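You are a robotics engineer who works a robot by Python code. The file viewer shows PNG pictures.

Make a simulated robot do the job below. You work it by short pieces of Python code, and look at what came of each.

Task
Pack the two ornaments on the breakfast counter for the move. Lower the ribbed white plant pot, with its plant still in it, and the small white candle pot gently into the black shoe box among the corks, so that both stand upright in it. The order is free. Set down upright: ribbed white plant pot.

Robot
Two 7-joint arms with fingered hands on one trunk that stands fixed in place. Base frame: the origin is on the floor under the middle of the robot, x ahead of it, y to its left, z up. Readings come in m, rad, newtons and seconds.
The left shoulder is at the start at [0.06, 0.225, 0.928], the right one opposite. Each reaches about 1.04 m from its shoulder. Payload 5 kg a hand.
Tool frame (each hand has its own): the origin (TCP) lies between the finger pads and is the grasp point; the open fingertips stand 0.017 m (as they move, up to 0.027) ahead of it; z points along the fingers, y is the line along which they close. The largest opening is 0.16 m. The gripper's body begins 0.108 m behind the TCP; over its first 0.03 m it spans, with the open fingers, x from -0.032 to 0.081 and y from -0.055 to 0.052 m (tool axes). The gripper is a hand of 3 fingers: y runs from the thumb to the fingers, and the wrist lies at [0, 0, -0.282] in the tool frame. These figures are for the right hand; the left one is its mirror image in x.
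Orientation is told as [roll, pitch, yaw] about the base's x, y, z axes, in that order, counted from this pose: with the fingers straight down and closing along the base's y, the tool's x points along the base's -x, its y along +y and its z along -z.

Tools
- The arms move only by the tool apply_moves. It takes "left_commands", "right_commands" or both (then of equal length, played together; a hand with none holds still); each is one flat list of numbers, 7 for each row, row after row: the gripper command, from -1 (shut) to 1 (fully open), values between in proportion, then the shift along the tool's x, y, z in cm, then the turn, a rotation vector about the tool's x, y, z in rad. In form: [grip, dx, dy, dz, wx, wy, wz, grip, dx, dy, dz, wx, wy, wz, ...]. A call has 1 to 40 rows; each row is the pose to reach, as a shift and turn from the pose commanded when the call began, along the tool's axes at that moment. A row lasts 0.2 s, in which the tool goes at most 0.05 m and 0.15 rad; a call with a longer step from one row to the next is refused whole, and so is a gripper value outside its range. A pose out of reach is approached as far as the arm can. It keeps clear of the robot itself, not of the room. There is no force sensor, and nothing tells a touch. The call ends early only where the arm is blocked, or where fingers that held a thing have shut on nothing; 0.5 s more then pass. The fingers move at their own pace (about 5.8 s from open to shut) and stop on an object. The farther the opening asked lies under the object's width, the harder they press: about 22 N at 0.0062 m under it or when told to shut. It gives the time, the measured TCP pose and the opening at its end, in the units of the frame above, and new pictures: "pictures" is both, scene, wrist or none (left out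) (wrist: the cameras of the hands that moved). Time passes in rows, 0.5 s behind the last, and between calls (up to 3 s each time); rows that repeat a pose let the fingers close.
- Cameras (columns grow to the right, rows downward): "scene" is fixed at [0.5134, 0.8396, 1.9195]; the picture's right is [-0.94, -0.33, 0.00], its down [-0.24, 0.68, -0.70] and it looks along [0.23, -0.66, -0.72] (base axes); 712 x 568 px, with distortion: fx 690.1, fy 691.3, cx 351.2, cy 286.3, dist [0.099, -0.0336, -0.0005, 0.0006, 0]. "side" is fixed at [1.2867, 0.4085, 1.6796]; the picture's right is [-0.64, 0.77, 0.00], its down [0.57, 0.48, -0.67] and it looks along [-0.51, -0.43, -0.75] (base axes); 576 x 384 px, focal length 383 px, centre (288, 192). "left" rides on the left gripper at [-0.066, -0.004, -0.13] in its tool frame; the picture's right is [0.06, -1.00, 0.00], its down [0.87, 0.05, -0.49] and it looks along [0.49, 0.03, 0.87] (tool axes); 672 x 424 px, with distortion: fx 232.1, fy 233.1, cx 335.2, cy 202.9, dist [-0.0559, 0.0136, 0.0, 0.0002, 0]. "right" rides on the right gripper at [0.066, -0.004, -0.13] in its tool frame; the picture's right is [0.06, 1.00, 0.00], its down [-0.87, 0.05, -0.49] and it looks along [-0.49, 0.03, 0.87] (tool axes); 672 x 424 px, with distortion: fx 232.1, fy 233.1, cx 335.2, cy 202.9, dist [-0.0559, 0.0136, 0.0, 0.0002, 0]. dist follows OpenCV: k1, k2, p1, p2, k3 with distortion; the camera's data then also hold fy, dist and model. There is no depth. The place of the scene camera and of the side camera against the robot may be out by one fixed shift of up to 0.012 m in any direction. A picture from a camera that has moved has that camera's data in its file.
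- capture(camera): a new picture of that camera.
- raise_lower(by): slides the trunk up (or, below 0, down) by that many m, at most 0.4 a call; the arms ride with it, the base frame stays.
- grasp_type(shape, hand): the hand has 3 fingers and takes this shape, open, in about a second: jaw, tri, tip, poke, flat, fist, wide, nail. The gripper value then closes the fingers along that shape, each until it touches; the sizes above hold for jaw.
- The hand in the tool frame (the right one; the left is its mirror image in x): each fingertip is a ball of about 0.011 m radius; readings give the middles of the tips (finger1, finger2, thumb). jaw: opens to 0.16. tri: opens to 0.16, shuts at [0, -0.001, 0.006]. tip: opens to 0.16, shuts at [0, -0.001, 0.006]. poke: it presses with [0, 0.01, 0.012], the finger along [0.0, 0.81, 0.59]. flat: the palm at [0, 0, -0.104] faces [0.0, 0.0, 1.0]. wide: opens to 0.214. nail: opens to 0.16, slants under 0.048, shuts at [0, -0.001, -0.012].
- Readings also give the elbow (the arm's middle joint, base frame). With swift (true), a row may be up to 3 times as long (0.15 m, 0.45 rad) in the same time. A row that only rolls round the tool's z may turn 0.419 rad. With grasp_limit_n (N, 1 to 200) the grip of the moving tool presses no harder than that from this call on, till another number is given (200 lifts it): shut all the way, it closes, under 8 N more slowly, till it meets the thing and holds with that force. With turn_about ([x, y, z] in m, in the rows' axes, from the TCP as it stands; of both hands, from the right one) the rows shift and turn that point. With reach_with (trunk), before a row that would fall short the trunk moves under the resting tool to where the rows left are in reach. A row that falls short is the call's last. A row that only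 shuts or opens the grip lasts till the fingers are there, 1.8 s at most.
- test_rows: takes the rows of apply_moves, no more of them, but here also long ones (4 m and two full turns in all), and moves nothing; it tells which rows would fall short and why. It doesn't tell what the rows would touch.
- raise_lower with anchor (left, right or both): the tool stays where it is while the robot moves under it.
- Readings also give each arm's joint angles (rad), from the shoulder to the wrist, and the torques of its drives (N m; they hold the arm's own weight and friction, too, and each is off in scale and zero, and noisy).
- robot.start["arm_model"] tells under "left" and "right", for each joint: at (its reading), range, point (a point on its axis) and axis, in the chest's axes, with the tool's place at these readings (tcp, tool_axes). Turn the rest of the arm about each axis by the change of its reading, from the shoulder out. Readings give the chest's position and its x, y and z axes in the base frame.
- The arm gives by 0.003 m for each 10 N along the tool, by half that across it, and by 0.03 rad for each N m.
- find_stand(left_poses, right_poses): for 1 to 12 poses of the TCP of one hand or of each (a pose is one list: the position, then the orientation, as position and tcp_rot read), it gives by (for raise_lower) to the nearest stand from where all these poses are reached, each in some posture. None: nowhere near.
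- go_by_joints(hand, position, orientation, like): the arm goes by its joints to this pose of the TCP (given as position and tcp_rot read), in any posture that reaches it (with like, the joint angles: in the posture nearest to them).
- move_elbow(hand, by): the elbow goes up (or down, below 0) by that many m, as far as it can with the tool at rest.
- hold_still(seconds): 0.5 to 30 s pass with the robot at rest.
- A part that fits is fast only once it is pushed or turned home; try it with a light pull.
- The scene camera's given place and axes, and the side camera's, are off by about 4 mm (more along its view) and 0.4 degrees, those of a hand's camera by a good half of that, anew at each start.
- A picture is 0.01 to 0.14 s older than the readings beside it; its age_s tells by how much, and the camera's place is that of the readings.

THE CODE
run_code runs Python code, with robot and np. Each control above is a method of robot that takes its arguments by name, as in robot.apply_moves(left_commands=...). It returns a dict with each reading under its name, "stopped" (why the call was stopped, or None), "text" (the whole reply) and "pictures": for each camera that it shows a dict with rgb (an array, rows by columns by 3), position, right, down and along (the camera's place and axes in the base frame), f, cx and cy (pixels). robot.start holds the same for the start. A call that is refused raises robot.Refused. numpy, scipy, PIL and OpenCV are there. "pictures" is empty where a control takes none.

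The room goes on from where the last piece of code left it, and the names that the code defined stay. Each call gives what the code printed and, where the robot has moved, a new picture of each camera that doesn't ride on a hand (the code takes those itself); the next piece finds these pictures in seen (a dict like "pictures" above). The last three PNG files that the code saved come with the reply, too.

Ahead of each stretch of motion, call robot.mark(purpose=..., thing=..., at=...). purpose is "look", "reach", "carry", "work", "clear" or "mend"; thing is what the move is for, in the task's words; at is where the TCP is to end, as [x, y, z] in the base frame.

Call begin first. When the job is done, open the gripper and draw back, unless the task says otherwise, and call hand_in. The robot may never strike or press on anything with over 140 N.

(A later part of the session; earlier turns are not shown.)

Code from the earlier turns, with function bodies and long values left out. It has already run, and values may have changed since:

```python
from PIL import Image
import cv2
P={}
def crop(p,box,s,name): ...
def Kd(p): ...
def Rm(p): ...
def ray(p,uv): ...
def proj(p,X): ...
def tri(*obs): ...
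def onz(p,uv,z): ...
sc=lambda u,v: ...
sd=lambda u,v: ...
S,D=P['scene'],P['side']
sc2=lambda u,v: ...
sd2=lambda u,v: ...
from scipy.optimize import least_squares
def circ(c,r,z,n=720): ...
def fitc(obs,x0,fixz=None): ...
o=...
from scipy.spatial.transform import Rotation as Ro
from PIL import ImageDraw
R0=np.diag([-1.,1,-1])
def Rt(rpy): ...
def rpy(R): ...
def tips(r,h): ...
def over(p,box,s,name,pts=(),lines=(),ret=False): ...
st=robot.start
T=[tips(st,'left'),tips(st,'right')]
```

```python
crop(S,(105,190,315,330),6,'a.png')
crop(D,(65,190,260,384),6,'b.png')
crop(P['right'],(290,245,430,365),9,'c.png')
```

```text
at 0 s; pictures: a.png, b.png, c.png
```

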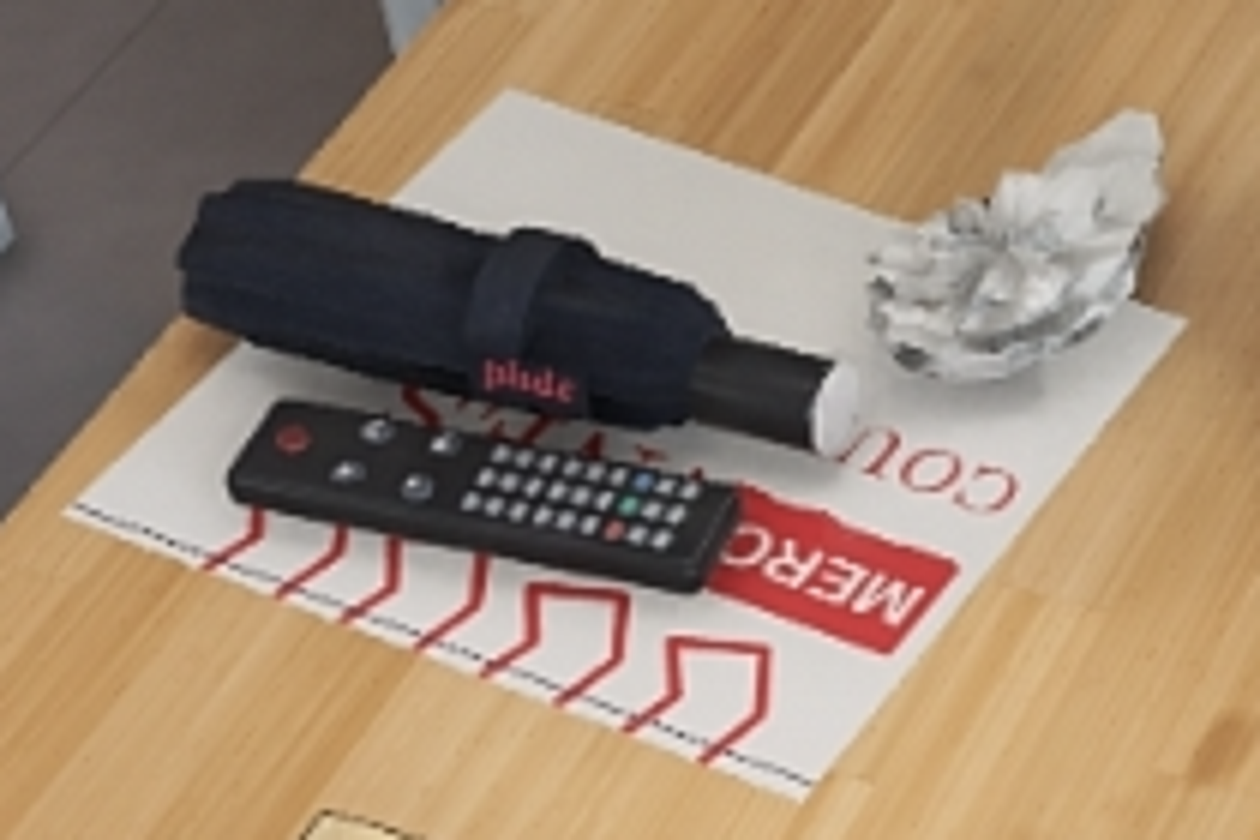

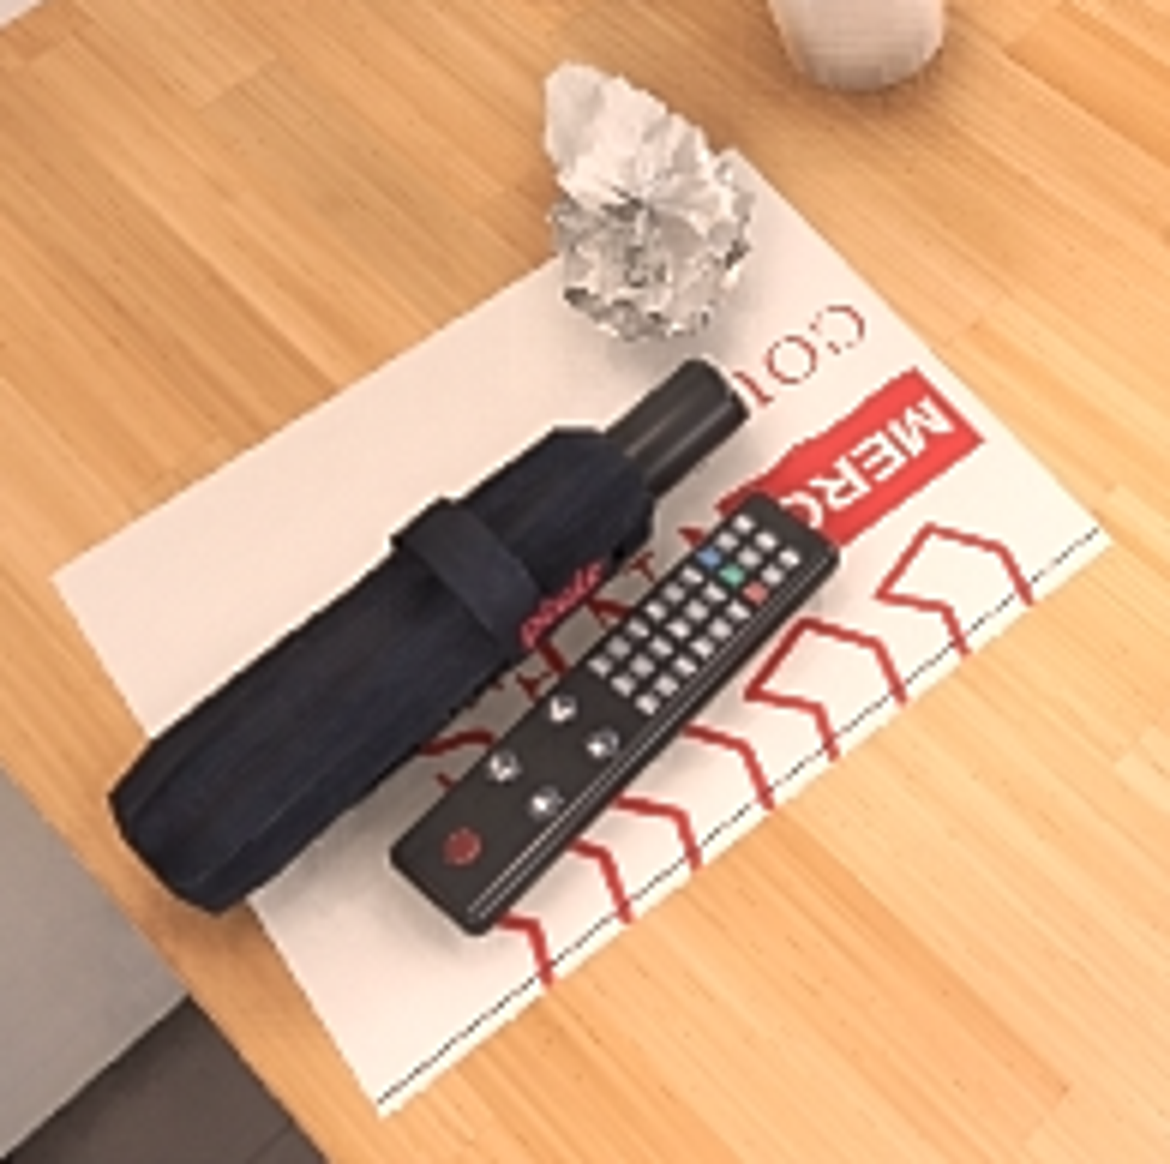

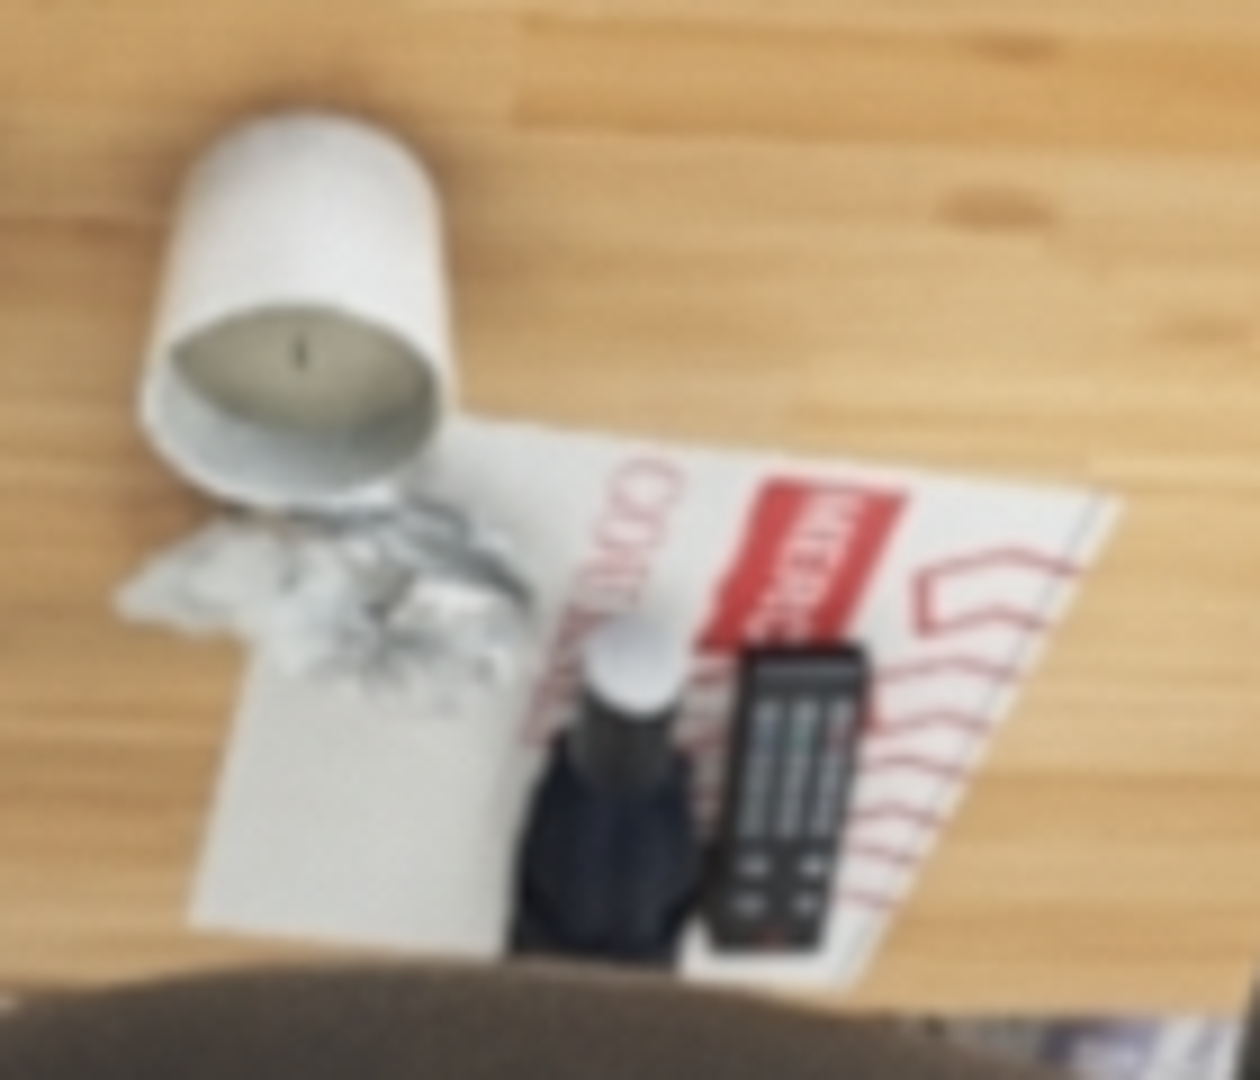

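```python
def C(x0,y0,s): return lambda u,v:(x0+u/s-.5,y0+v/s-.5)
s3,d3,r3=C(105,190,6),C(65,190,6),C(290,245,9)
RC=P['right']
def adj(p,dp,dr):
    q=dict(p);Q=Ro.from_rotvec(dr).as_matrix()
    q['position']=np.array(p['position'])+dp
    for k in('right','down','along'): q[k]=Q@np.array(p[k])
    return q
# points: name -> (plane tag, {cam:uv})
PT={
'p1':('t',{'S':s3(508,87),'D':d3(50,577),'R':r3(187,925)}),
'p2':('t',{'S':s3(1189,320),'D':d3(733,147)}),
'p3':('t',{'S':s3(802,803),'D':d3(1112,545),'R':r3(1128,495)}),
'p4':('t',{'S':s3(62,516),'D':d3(386,1118),'R':r3(850,990)}),
'red1':('t',{'S':s3(961,567),'D':d3(916,366),'R':r3(763,477)}),
'red2':('t',{'S':s3(893,657),'D':d3(986,439),'R':r3(912,491)}),
'red3':('t',{'S':s3(673,642),'D':d3(881,595),'R':r3(925,635)}),
'red4':('t',{'S':s3(765,647),'D':d3(931,528),'R':r3(920,577)}),
'btn':(None,{'S':s3(291,438),'D':d3(460,846),'R':r3(770,937)}),
'grn':(None,{'S':s3(628,503),'D':d3(731,574)}),
'wick':(None,{'S':sc2(291,910),'D':sd2(745,821),'R':r3(301,352)}),
'knot':('t',{'S':sc2(232,748),'D':sd2(398,855)}),
'corner':('t',{'S':(467.5,188),'D':sd2(672,343)}),
'bfr':('b',{'S':sc(316,61),'D':sd(67,567)}),
'bnr':('b',{'S':sc(978,265),'D':sd(548,62)}),
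'bnl':('b',{'S':sc(779,659),'D':sd(945,315)}),
'c5':('c',{'S':sc(665,320),'D':sd(371,397)}),'c4':('c',{'S':sc(594,301),'D':sd(328,453)}),'c3':('c',{'S':sc(523,278),'D':sd(275,511)}),'c2':('c',{'S':sc(449,255),'D':sd(217,577)}),
'sp1':('f',{'S':sc(660,517),'D':sd(542,482)}),'sp2':('f',{'S':sc(585,551),'D':sd(564,556)})}
s4,d4,d5=C(470,160,5),C(255,0,10),C(380,0,8)
KN=[('S',T[0][0],s4(145,1113)),('S',T[0][1],s4(265,1146)),('S',T[1][1],s4(232,228)),
('D',T[1][2],d4(170,327)),('D',T[1][1],d4(680,568)),('D',T[1][0],d4(750,521)),('D',T[0][2],d5(145,585)),('D',T[0][0],d5(727,846))]
names=list(PT);tags=['t','b','c','f']
base={'S':P['scene'],'D':P['side'],'R':RC}
X0=np.array([tri(*[(base[c],uv) for c,uv in PT[n][1].items()])[0] for n in names])
def cams(x): return {'S':adj(base['S'],x[0:3]+x[3:6],x[6:9]),'D':adj(base['D'],x[0:3]+x[9:12],x[12:15]),'R':adj(RC,x[15:18],x[18:21])}
sig=np.r_[[.006]*3,[.003]*3,[.005]*3,[.003]*3,[.005]*3,[.002]*3,[.003]*3]
def res(x):
    cm=cams(x);X=x[25:].reshape(-1,3);r=[x[:21]/sig]
    for n,Xi in zip(names,X):
        t,ob=PT[n]
        for c,uv in ob.items(): r.append((proj(cm[c],Xi)[0]-uv)/(1.2 if n in('knot','corner') else .5))
        if t: r.append([(Xi[2]-x[21+tags.index(t)])/.0006])
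    for c,Xk,uv in KN: r.append((proj(cm[c],Xk)[0]-uv)/1.)
    return np.concatenate(r)
s=least_squares(res,np.r_[np.zeros(21),.9,1.016,.935,.904,X0.ravel()],x_scale=.01)
print(s.x[:21].reshape(-1,3),s.x[21:25],np.sqrt(np.mean(s.fun**2)),np.abs(s.fun).max())
cov=np.linalg.inv(s.jac.T@s.jac);sdv=np.sqrt(np.diag(cov))
for n,Xi,e in zip(names,s.x[25:].reshape(-1,3),sdv[25:].reshape(-1,3)): print(n,Xi,e)
XB=s.x.copy();cm=cams(XB);S,D,RC2=cm['S'],cm['D'],cm['R']
def fixS(p): return adj(p,XB[0:3]+XB[3:6],XB[6:9])
def fixD(p): return adj(p,XB[0:3]+XB[9:12],XB[12:15])
r2=C(200,220,6)
o=[(S,sc2(*q)) for q in [(177,878),(190,838),(230,811),(290,801),(345,810),(390,842),(404,878),(385,918),(345,943),(290,952),(235,943),(195,916)]]+\
  [(D,sd2(*q)) for q in [(628,808),(645,762),(690,727),(750,713),(805,720),(840,748),(850,780),(830,822),(790,853),(735,868),(680,863),(642,840)]]
cr=fitc(o,[.9,-.19,.04,.97]);print('candle rim',cr)
o=[(S,sc2(*q)) for q in [(203,1045),(240,1075),(292,1087),(340,1078),(380,1050)]]+[(D,sd2(*q)) for q in [(690,955),(720,973),(760,980),(810,965),(848,930)]]+[(RC2,r3(*q)) for q in [(215,150),(260,120),(315,110),(375,125),(420,170)]]
cb=fitc(o,[.9,-.19,.04,.9]);print('candle base',cb)
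o=[(S,sc2(*q)) for q in [(289,462),(305,487),(345,512),(400,527),(510,530),(560,515),(600,490),(624,460)]]+[(D,sd2(*q)) for q in [(236,470),(246,505),(285,533),(340,545),(400,542),(470,522),(525,490),(565,452),(252,428)]]+[(RC2,r2(*q)) for q in [(250,443),(300,460),(350,495),(385,535)]]
pr=fitc(o,[.9,-.35,.055,1.03]);print('pot rim',pr)
o=[(S,sc2(*q)) for q in [(322,765),(350,798),(400,820),(455,828),(520,818),(570,790),(595,755)]]+[(D,sd2(*q)) for q in [(365,765),(400,790),(460,800),(520,790),(575,762),(612,725)]]+[(RC2,r2(*q)) for q in [(230,178),(270,158),(320,154),(380,170),(430,205),(458,250)]]
pb=fitc(o,[.9,-.35,.05,.9]);print('pot base',pb)
L=[circ(a[0][:2],a[0][2],a[0][3]) for a in (cr,cb,pr,pb)]
over(S,(290,80,440,280),6,'a.png',lines=L);over(D,(100,65,250,225),7,'b.png',lines=L);over(RC2,(200,220,400,380),6,'c.png',lines=L)
```

```text
[[ 0.0062 -0.0008 -0.0003]
 [ 0.0008 -0.0018 -0.0005]
 [-0.0006  0.0007 -0.0003]
 [ 0.0008  0.0016  0.0004]
 [ 0.0017 -0.0004  0.0015]
 [ 0.0001  0.0002  0.0008]
 [ 0.0003 -0.002   0.0002]] [0.8994 1.0165 0.9349 0.9051] 0.31641723962330115 1.039876812063957
p1 [ 1.2864 -0.2258  0.8993] [0.0028 0.0025 0.0021]
p2 [ 0.9892 -0.1895  0.8994] [0.0019 0.0023 0.0021]
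p3 [1.0209 0.0687 0.8993] [0.0019 0.0017 0.002 ]
p4 [1.3173 0.0325 0.8994] [0.0027 0.0021 0.0021]
red1 [ 1.0156 -0.047   0.8994] [0.0019 0.0018 0.002 ]
red2 [ 1.0203 -0.0005  0.8995] [0.0019 0.0018 0.002 ]
red3 [1.0924 0.0178 0.8995] [0.0021 0.0018 0.002 ]
red4 [1.0617 0.0106 0.8997] [0.002  0.0018 0.002 ]
btn [ 1.2506 -0.0128  0.9166] [0.0025 0.0021 0.0024]
grn [ 1.1264 -0.0212  0.918 ] [0.0022 0.0023 0.0027]
wick [ 0.9077 -0.1935  0.9529] [0.0017 0.0019 0.002 ]
knot [ 0.9814 -0.3301  0.8995] [0.0029 0.0038 0.0021]
corner [ 0.6913 -0.4985  0.8994] [0.0029 0.0046 0.0021]
bfr [1.0902 0.2038 1.0165] [0.0019 0.0018 0.0017]
bnr [0.783  0.213  1.0166] [0.0013 0.0015 0.0017]
bnl [0.7889 0.3995 1.0165] [0.0014 0.0016 0.0017]
c5 [0.9244 0.2281 0.9349] [0.0016 0.0017 0.0018]
c4 [0.9576 0.2292 0.935 ] [0.0017 0.0017 0.0018]
c3 [0.9924 0.228  0.935 ] [0.0018 0.0018 0.0019]
c2 [1.0292 0.2271 0.9348] [0.0019 0.0018 0.0019]
sp1 [0.8953 0.3011 0.9051] [0.0016 0.0017 0.002 ]
sp2 [0.9177 0.3259 0.9051] [0.0017 0.0018 0.002 ]
candle rim (array([ 0.9075, -0.1932,  0.04  ,  0.9699]), np.float64(0.0008349306708156229))
candle base (array([ 0.9071, -0.1933,  0.0338,  0.9002]), np.float64(0.0013681437910634947))
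pot rim (array([ 0.9043, -0.3665,  0.0617,  1.0404]), np.float64(0.0032926887632744525))
pot base (array([ 0.9039, -0.3688,  0.0548,  0.8992]), np.float64(0.0017188818377732173))
at 0 s; pictures: a.png, b.png, c.png
```

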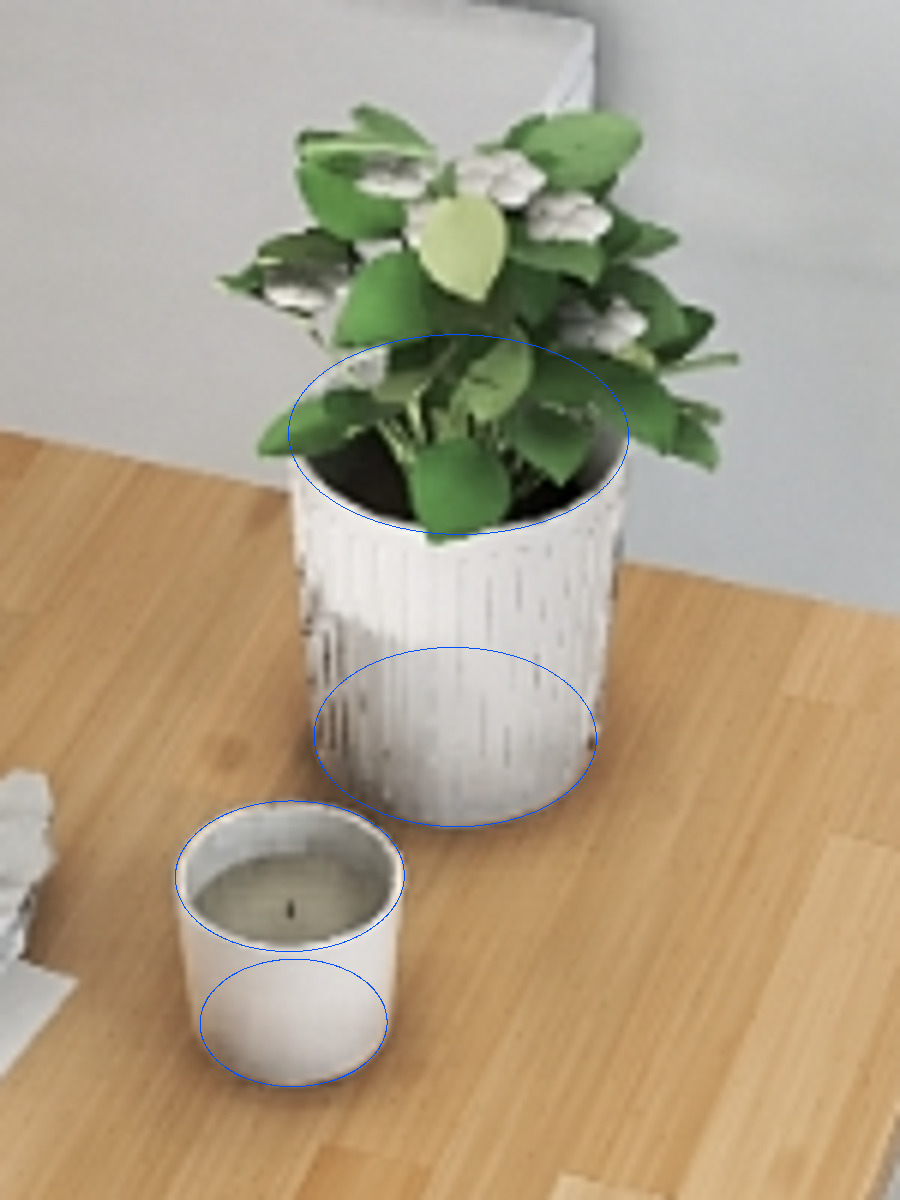

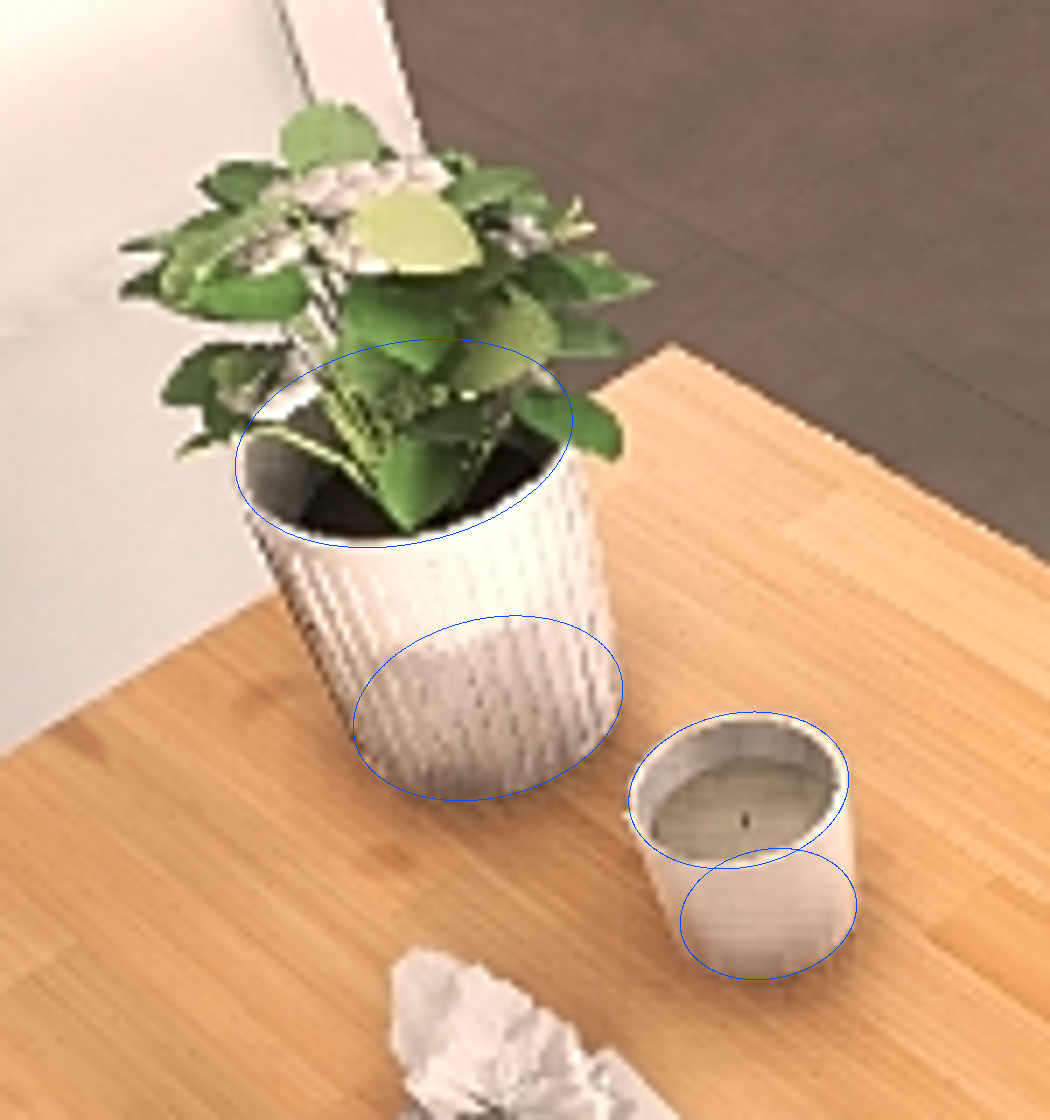

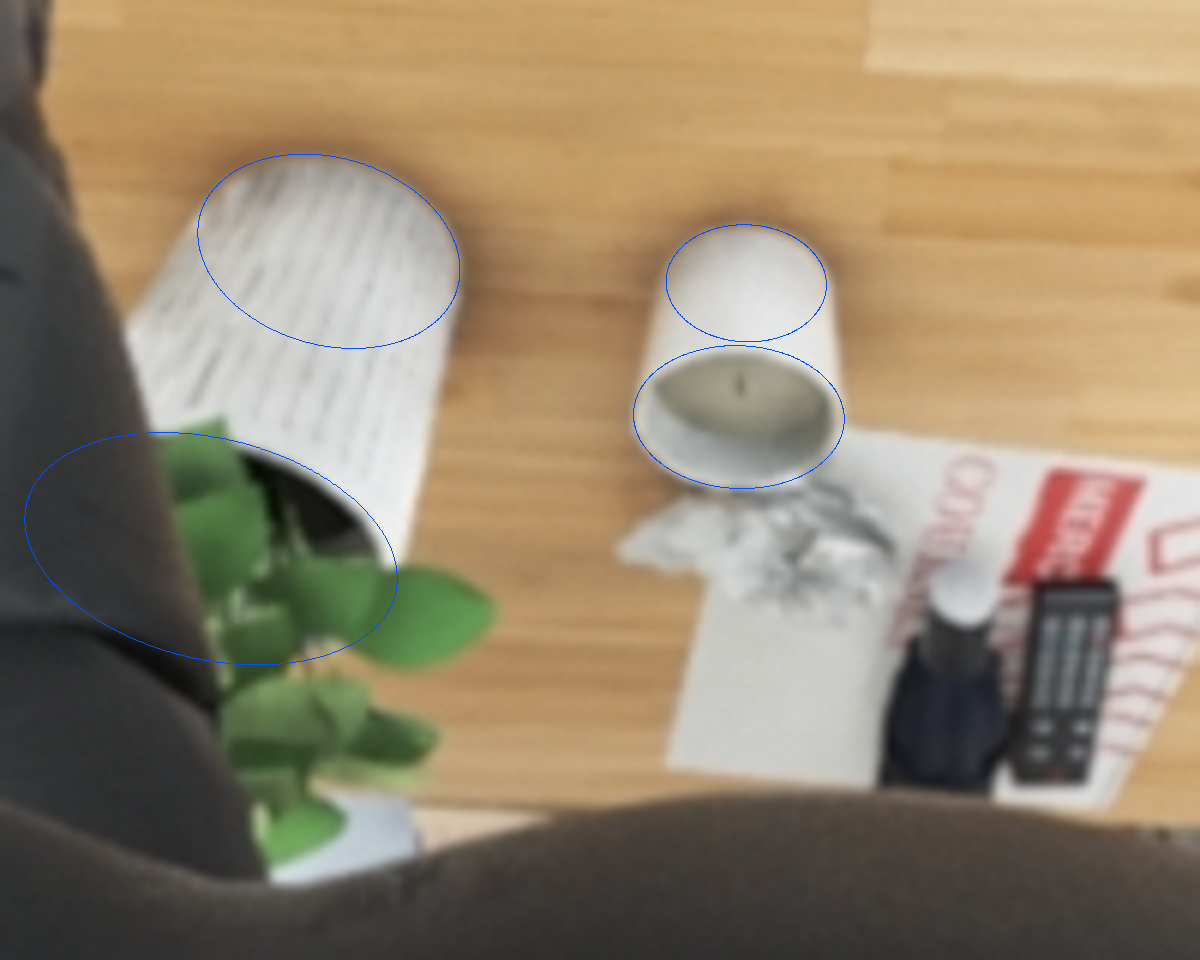

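```python
ts=[(432,545),(565,487),(668,457),(715,470),(722,417),(738,358),(716,320),(680,238),(257,452),(218,282),(485,303),(480,422),(336,343),(595,285)]
td=[(612,462),(627,347),(655,282),(410,531),(178,456),(163,400),(120,292),(120,247),(580,200),(592,228),(550,365),(482,255),(430,373),(540,180),(470,160)]
tr=[(498,612),(385,575),(222,417),(235,440),(440,738),(345,820),(370,695),(432,780),(200,490),(305,615)]
for a in ts:
    for b in td:
        X,e=tri((S,sc2(*a)),(D,sd2(*b)))
        rr=np.linalg.norm(X[:2]-[.904,-.3675])
        if max(e)<.0022 and .04<rr<.12: print(a,b,X-[.904,-.3675,0],round(rr,3),e,((proj(RC2,X)[0]+.5-[200,220])*6).round())
print()
for a in ts:
    for b in tr:
        X,e=tri((S,sc2(*a)),(RC2,r2(*b)))
        rr=np.linalg.norm(X[:2]-[.904,-.3675])
        if max(e)<.003 and .04<rr<.12: print(a,b,X-[.904,-.3675,0],round(rr,3),e,((proj(D,X)[0]+.5-[100,65])*7).round())
AM=robot.start['arm_model']
def fk(h,q,zc):
    m=AM[h];R=np.eye(3);t=np.zeros(3);pts=[];ax=[]
    for i in range(7):
        p=np.array(m['point'][i]);a=np.array(m['axis'][i]);a=a/np.linalg.norm(a)
        pts.append(R@p+t);ax.append(R@a)
        Q=cv2.Rodrigues(a*(q[i]-m['at'][i]))[0]
        t=R@(p-Q@p)+t;R=R@Q
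    off=np.array([0,0,zc])
    return R@np.array(m['tcp'])+t+off,R@np.array(m['tool_axes']).T,np.array(pts)+off,np.array(ax)
for e in [.035,.2,.4,.6,.8,1]:
    q=np.array(AM['left']['at']);q[3]=e;p=fk('left',q,.9276)[2];print(e,np.linalg.norm(p[5]-p[1]))
```

```text
(432, 545) (612, 462) [-0.0231  0.1006  1.0663] 0.103 [0.0009, 0.0009] [490. 602.]
(565, 487) (627, 347) [-0.0606  0.0687  1.0786] 0.092 [0.0019, 0.0019] [364. 557.]
(668, 457) (655, 282) [-0.0908  0.0491  1.0832] 0.103 [0.0006, 0.0006] [276. 499.]
(715, 470) (655, 282) [-0.1031  0.0304  1.068 ] 0.108 [0.0004, 0.0004] [221. 420.]
(738, 358) (580, 200) [-0.1003 -0.0031  1.0916] 0.1 [0.0004, 0.0004] [ 66. 491.]
(738, 358) (482, 255) [-0.0864 -0.0612  1.0498] 0.106 [0.0012, 0.0012] [-53. 390.]
(716, 320) (540, 180) [-0.09   -0.01    1.1016] 0.091 [0.0015, 0.0015] [ 32. 547.]
(680, 238) (470, 160) [-0.0708 -0.0243  1.1176] 0.075 [0.002, 0.002] [-33. 643.]
(257, 452) (410, 531) [0.0488 0.0798 1.0718] 0.094 [0.0008, 0.0008] [438. 743.]
(218, 282) (178, 456) [0.0878 0.012  1.0917] 0.089 [0.0007, 0.0007] [234. 855.]
(485, 303) (482, 255) [-0.0239  0.0496  1.1306] 0.055 [0.001, 0.001] [257. 806.]
(480, 422) (550, 365) [-0.028   0.0669  1.0924] 0.073 [0.0015, 0.0015] [357. 667.]
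(336, 343) (430, 373) [0.0211 0.0742 1.1194] 0.077 [0.0, 0.0] [376. 851.]
(595, 285) (540, 180) [-0.0594  0.0399  1.139 ] 0.072 [0.0008, 0.0008] [187. 764.]

(432, 545) (498, 612) [-0.0237  0.104   1.0689] 0.107 [0.0009, 0.0009] [619. 462.]
(565, 487) (385, 575) [-0.0621  0.0771  1.0838] 0.099 [0.0012, 0.0012] [645. 347.]
(565, 487) (235, 440) [-0.0441  0.0105  1.0306] 0.045 [0.0022, 0.0022] [521. 414.]
(668, 457) (235, 440) [-0.0863  0.0285  1.0644] 0.091 [0.0028, 0.0028] [620. 309.]
(715, 470) (222, 417) [-0.1031  0.0303  1.0672] 0.107 [0.0001, 0.0001] [655. 285.]
(715, 470) (235, 440) [-0.1043  0.0375  1.074 ] 0.111 [0.0013, 0.0013] [667. 275.]
(722, 417) (200, 490) [-0.1049  0.0338  1.092 ] 0.11 [0.0001, 0.0001] [653. 231.]
(257, 452) (440, 738) [0.0485 0.0796 1.0713] 0.093 [0.0011, 0.0011] [410. 529.]
(257, 452) (370, 695) [0.06   0.0499 1.0502] 0.078 [0.0001, 0.0001] [346. 556.]
(480, 422) (440, 738) [-0.0379  0.0976  1.1169] 0.105 [0.0003, 0.0003] [612. 325.]
(480, 422) (370, 695) [-0.0303  0.0739  1.1006] 0.08 [0.0012, 0.0012] [561. 347.]
(480, 422) (305, 615) [-0.0217  0.0441  1.0752] 0.049 [0.0021, 0.0021] [504. 383.]
(336, 343) (345, 820) [0.0257 0.0613 1.1095] 0.066 [0.0007, 0.0007] [403. 388.]
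0.035 0.7562175467450315
0.2 0.7589853442272859
0.4 0.7554471978400878
0.6 0.7443918685629564
0.8 0.7259312289970345
1 0.7002522862563673
at 0 s; pictures: none, as the robot has not moved
```

```python
from scipy.spatial.transform import Slerp
def RR(down,yaw,roll=0):  # fingers 'down' deg below horizontal, heading yaw deg
    return Ro.from_euler('z',yaw,degrees=True).as_matrix()@Ro.from_euler('y',-(90-down),degrees=True).as_matrix()@R0@Ro.from_euler('z',roll,degrees=True).as_matrix()
CMD={h:(np.array(st[h+'_position']),Rt(st[h+'_tcp_rot'])) for h in('left','right')}
def rows(h,poses):
    p0,Q0=CMD[h];out=[]
    for g,p,R in poses:
        out+=[float(g),*(Q0.T@(np.array(p)-p0)*100),*Ro.from_matrix(Q0.T@R).as_rotvec()]
    return [float(v) for v in out]
def at(tip,R,zt=.014): return np.array(tip)-R[:,2]*zt
print(RR(40,0))
for dn in (35,40):
    Ra,Rb=RR(dn,-25),RR(dn,0)
    ps=[(1,at([.85,-.166,1.0],Ra),Ra),(1,at([.907,-.193,.952],Ra),Ra),(1,at([.89,-.1,1.07],Ra),Ra),(1,at([.94,.295,1.1],Rb),Rb),(1,at([1.0,.295,1.0],Rb),Rb),(1,at([1.0,.295,.957],Rb),Rb)]
    print(robot.test_rows(left_commands=rows('left',ps))['text'])
    print(robot.find_stand(left_poses=[[*map(float,p),*map(float,rpy(R))] for g,p,R in ps])['text'])
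Ra,Rb=RR(22,0),RR(22,8)
ps=[(1,at([.78,-.3675,1.03],Ra),Ra),(1,at([.904,-.3675,1.012],Ra),Ra),(1,at([.9,-.3675,1.15],Ra),Ra),(1,at([.875,.303,1.15],Rb),Rb),(1,at([.875,.303,1.017],Rb),Rb)]
r=robot.test_rows(right_commands=rows('right',ps));print(r)
print(robot.find_stand(right_poses=[[*map(float,p),*map(float,rpy(R))] for g,p,R in ps])['text'])
# knuckles of the open hand
pl,Rl=CMD['left']
def onplane_tool(p,uv,pos,R,x):
    o,v=ray(p,uv);o=R.T@(o-pos);v=R.T@v;return o+v*(x-o[0])/v[0]
for q,x in [((715,622),-.028),((720,773),-.027),((238,430),-.014),((158,528),-.013)]: print(onplane_tool(D,d5(*q),pl,Rl,x))
l2=C(0,0,2)
for q,x in [((298,414),-.028),((342,347),-.027),((1031,424),-.014),((996,357),-.013)]: print(onplane_tool(P['left'],l2(*q),pl,Rl,x))
for a,b in [((715,622),(298,414)),((720,773),(342,347)),((238,430),(1031,424)),((158,528),(996,357))]:
    X,e=tri((D,d5(*a)),(P['left'],l2(*b)));print(Rl.T@(X-pl),e)
```

```text
[[-0.6428  0.      0.766 ]
 [ 0.      1.      0.    ]
 [-0.766   0.     -0.6428]]
every row is in reach
left fingertips at the last pose, as now bent (base frame): [[1.002, 0.387, 0.972], [0.985, 0.387, 0.948], [0.992, 0.204, 0.961]]
by: 0.2
left hand would fall short: row 5 (row 5: the arm is stretched; short by 0.011 m and 0.0 rad; another posture of the arm reaches the last pose; with reach_with the robot looks for a place from which the rows are in reach)
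left fingertips at the last pose, as now bent (base frame): [[1.003, 0.387, 0.972], [0.984, 0.387, 0.949], [0.993, 0.204, 0.962]]
by: 0.2
{'stopped': None, 'text': 'right hand would fall short: row 4, 5 (row 4: the arm would meet the other arm; short by 0.144 m and 0.035 rad; another posture of the arm reaches the last pose; with reach_with the robot looks for a place from which the rows are in reach)\nright fingertips at the last pose, as now bent (base frame): [[0.851, 0.39, 1.007], [0.862, 0.391, 1.034], [0.879, 0.21, 1.021]]', 'right hand would fall short': 'row 4, 5 (row 4: the arm would meet the other arm; short by 0.144 m and 0.035 rad; another posture of the arm reaches the last pose; with reach_with the robot looks for a place from which the rows are in reach)', 'right fingertips at the last pose, as now bent (base frame)': [[0.851, 0.39, 1.007], [0.862, 0.391, 1.034], [0.879, 0.21, 1.021]], 'pictures': {}}
by: None
[-0.028   0.0689 -0.0588]
[-0.027  0.084 -0.02 ]
[-0.014 -0.072 -0.056]
[-0.013  -0.0886 -0.0198]
[-0.028   0.0706 -0.0555]
[-0.027   0.0871 -0.0169]
[-0.014  -0.074  -0.0512]
[-0.013  -0.0881 -0.0166]
[-0.0288  0.0687 -0.0584] [0.0008, 0.0008]
[-0.0283  0.0842 -0.0206] [0.0001, 0.0001]
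[-0.0173 -0.0701 -0.057 ] [0.001, 0.001]
[-0.0141 -0.0872 -0.0197] [0.0011, 0.0011]
at 0 s; pictures: scene, side
```

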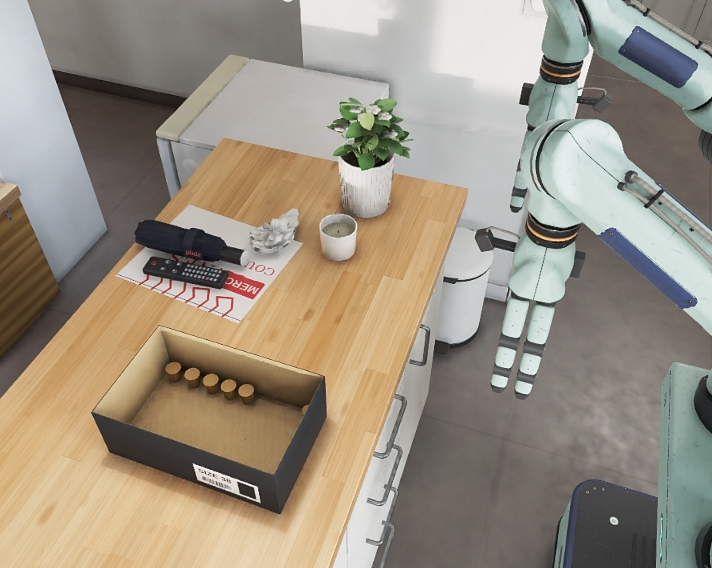

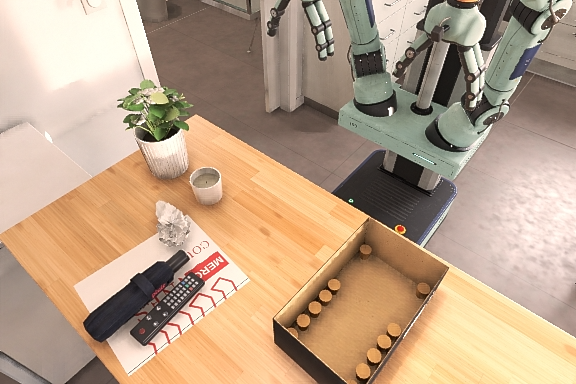

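```python
fs=lambda ps:[[*map(float,p),*map(float,rpy(R))] for g,p,R in ps]
for yaw in (0,5,10,15,20,30):
    Rb=RR(22,yaw)
    print(yaw,[robot.find_stand(right_poses=fs([(1,at([.878,.303,z],Rb),Rb)]))['by'] for z in (1.017,1.15)])
for yaw in (-30,-15,0,15,30):
    Rb=RR(22,yaw)
    print('pick',yaw,[robot.find_stand(right_poses=fs([(1,at([.904,-.3675,z],Rb),Rb)]))['by'] for z in (1.012,1.15)])
Rp=RR(60,35);park=(1,np.array([.6,.65,1.15]),Rp)
for yaw in (5,10,15,20):
    Ra,Rb=RR(22,0),RR(22,yaw)
    ps=[(1,at([.78,-.3675,1.03],Ra),Ra),(1,at([.904,-.3675,1.012],Ra),Ra),(1,at([.9,-.3675,1.15],Ra),Ra),(1,at([.875,.303,1.15],Rb),Rb),(1,at([.875,.303,1.017],Rb),Rb)]
    print(yaw,robot.test_rows(right_commands=rows('right',ps),left_commands=rows('left',[park]*5))['text'].split('\n')[0])
```

```text
0 [None, None]
5 [None, None]
10 [None, None]
15 [0.2, None]
20 [0.2, None]
30 [0.2, 0.2]
pick -30 [0.2, 0.2]
pick -15 [0.1, 0.2]
pick 0 [0.1, 0.2]
pick 15 [0.2, 0.2]
pick 30 [0.2, 0.2]
5 right hand would fall short: row 4, 5 (row 4: the arm is stretched; short by 0.097 m and 0.0 rad; the last pose is in reach with the trunk moved by 0.05 m; with reach_with the robot looks for a place from which the rows are in reach)
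10 right hand would fall short: row 4, 5 (row 4: the arm is stretched; short by 0.078 m and 0.017 rad; another posture of the arm reaches the last pose; with reach_with the robot looks for a place from which the rows are in reach)
15 right hand would fall short: row 4, 5 (row 4: the arm is stretched; short by 0.061 m and 0.017 rad; another posture of the arm reaches the last pose; with reach_with the robot looks for a place from which the rows are in reach)
20 right hand would fall short: row 4, 5 (row 4: the arm is stretched; short by 0.046 m and 0.017 rad; another posture of the arm reaches the last pose; with reach_with the robot looks for a place from which the rows are in reach)
at 0 s; pictures: scene, side
```

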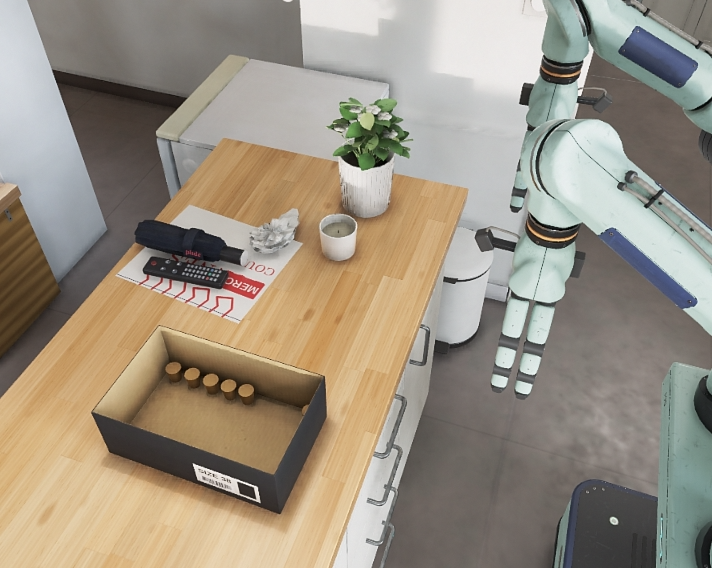

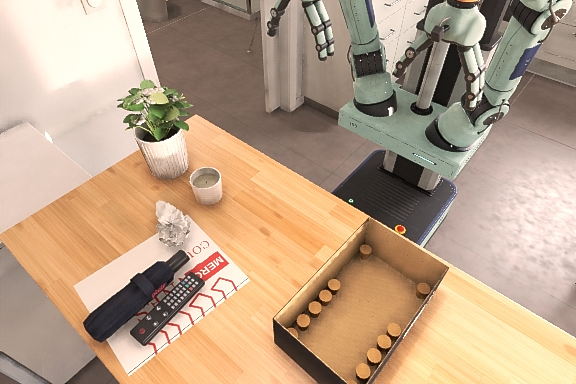

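```python
CAN=np.array([.9073,-.1932]);POT=np.array([.904,-.3675])
Rc=RR(40,-22)
robot.mark(purpose='reach',thing='small white candle pot',at=[float(v) for v in at([*CAN,.953],Rc)])
r=robot.raise_lower(by=0.23,anchor='both');print(r['text'])
Rb=RR(40,-1.5)
pl=[(1,at([*CAN,.953],Rc,.1),Rc),(1,at([*CAN,.953],Rc),Rc),(1,at([.9,-.15,1.06],Rc),Rc),(1,at([.99,.295,1.1],Rb),Rb),(1,at([1.02,.295,1.0],Rb),Rb),(1,at([1.02,.295,.957],Rb),Rb)]
Ra=RR(22,0);pre=(1,at([.70,-.38,1.04],Ra),Ra)
print(robot.test_rows(left_commands=rows('left',pl),right_commands=rows('right',[pre]*6))['text'].split('\n')[0])
for yaw in (0,5,10,15):
    Ra,Rb=RR(22,0),RR(22,yaw)
    ps=[(1,at([.78,-.3675,1.03],Ra),Ra),(1,at([.904,-.3675,1.012],Ra),Ra),(1,at([.9,-.3675,1.15],Ra),Ra),(1,at([.875,.303,1.15],Rb),Rb),(1,at([.875,.303,1.017],Rb),Rb)]
    print(yaw,robot.test_rows(right_commands=rows('right',ps),left_commands=rows('left',[park]*5))['text'].split('\n')[0])
```

```text
time_s: 3.9
left_position: [0.5014, 0.1782, 1.1944]
left_tcp_rot: [0.001, -0.001, 0.0]
left_width: 0.1599
left_shape: jaw
left_fingertips: [[-0.0148, 0.0906, 0.0057], [0.015, 0.0909, 0.0063], [-0.0001, -0.0921, 0.0048]]
left_joint angles: [-0.396, 0.22, -0.072, 1.742, -0.787, 1.56, 1.543]
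left_joint torques: [-6.1, -13.74, 3.8, -8.7, -0.1, 0.1, -0.05]
left_elbow: [0.177, 0.3141, 1.5306]
right_position: [0.5428, -0.1873, 1.1973]
right_tcp_rot: [0.0, 0.0, 0.001]
right_width: 0.1601
right_shape: jaw
right_fingertips: [[0.0156, 0.0904, 0.0054], [-0.015, 0.09, 0.0058], [-0.001, -0.0924, 0.0052]]
right_joint angles: [-0.354, 0.307, -0.079, 1.606, -0.798, 1.602, -1.677]
right_joint torques: [-6.42, -15.86, 3.71, -9.26, -0.1, 0.13, -0.01]
right_elbow: [0.2085, -0.3021, 1.5227]
trunk travel left (down, up): [-0.546, 0.044]
chest position: [0.0006, 0.0011, 1.156]
chest axes: [[1.0, 0.0, -0.0002], [0.0, 1.0, 0.0], [0.0002, 0.0, 1.0]]
every row is in reach
0 right hand would fall short: row 4 (row 4: the arm is stretched; short by 0.005 m and 0.0 rad; another posture of the arm reaches the last pose; with reach_with the robot looks for a place from which the rows are in reach)
5 every row is in reach
10 every row is in reach
15 every row is in reach
at 4 s; pictures: scene, side
```

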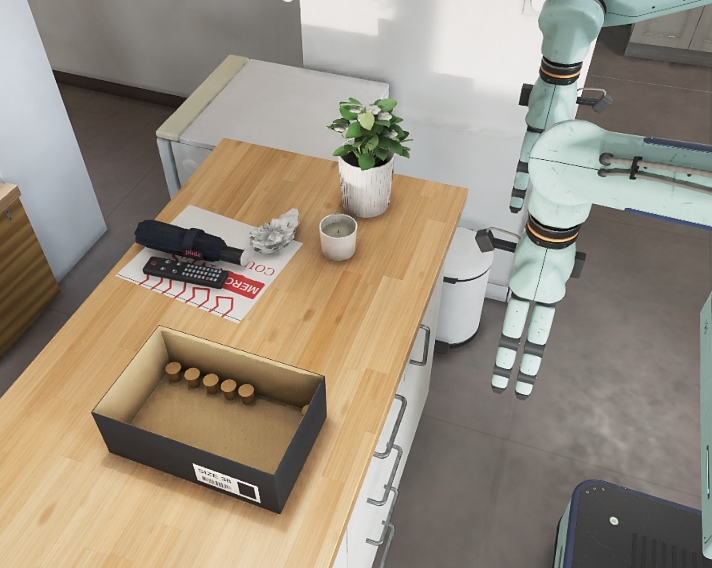

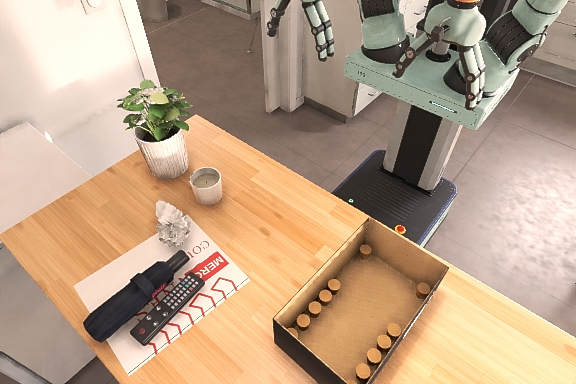

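```python
from scipy.ndimage import gaussian_filter1d
GR={'left':1.,'right':1.}
gw=lambda w:float(np.clip(w/.16*2-1,-1,1))
def path(h,wps,v=.04,w=.11,n=None,blend=.02,ramp=(.25,.3)):
    """wps: list of (grip,pos,R); returns poses per row, corners rounded, speed ramped"""
    W=[(GR[h],*CMD[h])]+list(wps)
    seg=[max(np.linalg.norm(np.array(b[1])-a[1]),Ro.from_matrix(a[2].T@b[2]).magnitude()*v/w,1e-4) for a,b in zip(W,W[1:])]
    s=np.r_[0,np.cumsum(seg)];N=600;u=np.linspace(0,s[-1],N)
    pos=np.array([np.interp(u,s,[a[1][k] for a in W]) for k in range(3)]).T
    rv=(Ro.from_matrix(W[0][2]).inv()*Slerp(s,Ro.from_matrix([a[2] for a in W]))(np.clip(u,0,s[-1]))).as_rotvec()
    A=np.c_[pos,rv];sg=blend/s[-1]*N
    if len(W)>2 and blend>0:
        E=np.r_[2*A[0]-A[:0:-1],A,2*A[-1]-A[-2::-1]];A=gaussian_filter1d(E,sg,axis=0)[N-1:2*N-1]
    g=np.interp(u,s,[a[0] for a in W])
    t=np.linspace(0,1,1000);vel=np.minimum(np.sin(np.clip(t/ramp[0],0,1)*np.pi/2),np.sin(np.clip((1-t)/ramp[1],0,1)*np.pi/2))
    cs=np.cumsum(vel);cs/=cs[-1]
    if n is None: n=int(np.ceil(s[-1]/v/vel.mean()))
    out=[]
    for k in range(1,n+1):
        x=np.interp(k/n,t,cs)*s[-1]
        a=np.array([np.interp(x,u,A[:,j]) for j in range(6)])
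        out.append((float(np.interp(x,u,g)),a[:3],W[0][2]@Ro.from_rotvec(a[3:]).as_matrix()))
    return out
def show(r):
    print('stopped',r['stopped'],'t',r['time_s'],'chest',r['chest position'])
    for h in('left','right'):
        print(h,r[h+'_position'],'err',np.array(r[h+'_position'])-CMD[h][0],Ro.from_matrix(Rt(r[h+'_tcp_rot'])@CMD[h][1].T).as_rotvec(),'w',r[h+'_width'],'\n  tips',r[h+'_fingertips'],'\n  q',r[h+'_joint angles'],'tau',r[h+'_joint torques'],'elbow',r[h+'_elbow'])
    ex={k:v for k,v in r.items() if k not in st and k!='pictures'}
    if ex: print(ex)
def go(left=None,right=None,**kw):
    a={}
    if left: a['left_commands']=rows('left',left)
    if right: a['right_commands']=rows('right',right)
    r=robot.apply_moves(**a,**kw)
    for h,p in(('left',left),('right',right)):
        if p: GR[h]=p[-1][0];CMD[h]=(np.array(p[-1][1]),p[-1][2])
    show(r);return r
Ra=RR(22,0)
preL=(gw(.124),at([*CAN,.953],Rc,.085),Rc)
preR=(1,at([.745,-.3675,1.02],Ra),Ra)
pL=path('left',[preL],v=.042);pR=path('right',[preR],n=len(pL)-2)+[preR]*2
print(len(pL))
Rb=RR(22,8)
rest=[(1,at([.904,-.3675,1.012],Ra),Ra),(1,at([.9,-.3675,1.15],Ra),Ra),(1,at([.875,.303,1.15],Rb),Rb),(1,at([.875,.303,1.017],Rb),Rb)]
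t1=robot.test_rows(left_commands=rows('left',pL+pl[1:]),right_commands=rows('right',pR+[preR]*5))['text'].split('\n')[0]
t2=robot.test_rows(left_commands=rows('left',pL+[park]*4),right_commands=rows('right',pR+rest))['text'].split('\n')[0]
print(t1,t2)
if 'every' in t1 and 'every' in t2:
    robot.mark(purpose='reach',thing='small white candle pot',at=[float(v) for v in at([*CAN,.953],Rc)])
    r1=go(pL,pR,pictures='both')
    L=[circ(a[0][:2],a[0][2],a[0][3]) for a in (cr,cb,pr,pb)]
    over(r1['pictures']['left'],(0,0,672,424),2,'a.png',lines=L,pts=[tips(r1,'left')])
    over(r1['pictures']['right'],(0,0,672,424),2,'b.png',lines=L,pts=[tips(r1,'right')])
```

```text
16
every row is in reach every row is in reach
stopped None t 8.5 chest [-0.0005, 0.0004, 1.1587]
left [0.8468, -0.1689, 1.0077] err [-0.0001 -0.0001  0.0001] [-0.0037  0.0011 -0.0036] w 0.1226 
  tips [[-0.0145, 0.069, 0.0073], [0.0151, 0.0693, 0.0068], [-0.001, -0.068, 0.0062]] 
  q [-0.635, 1.145, -0.3, 1.213, -0.841, 0.161, 2.37] tau [-10.01, -29.41, 0.09, -9.56, -0.08, -0.69, 0.03] elbow [0.3759, 0.0682, 1.3559]
right [0.7306, -0.3691, 1.0264] err [-0.0014 -0.0016  0.0012] [ 0.0007 -0.0012  0.0019] w 0.1601 
  tips [[0.0156, 0.0904, 0.0054], [-0.015, 0.09, 0.0058], [-0.001, -0.0924, 0.0052]] 
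  q [-0.452, 0.852, -1.037, 2.135, -0.168, -1.199, -0.709] tau [-7.73, -18.26, -4.83, -5.31, 0.64, -0.86, 0.07] elbow [0.3593, -0.2088, 1.4289]
{"left joints allow a turn about the tool's z of": [5.585, -2.443], "right joints allow a turn about the tool's z of": [6.283, -3.84]}
at 9 s; pictures: scene, side, a.png, b.png
```

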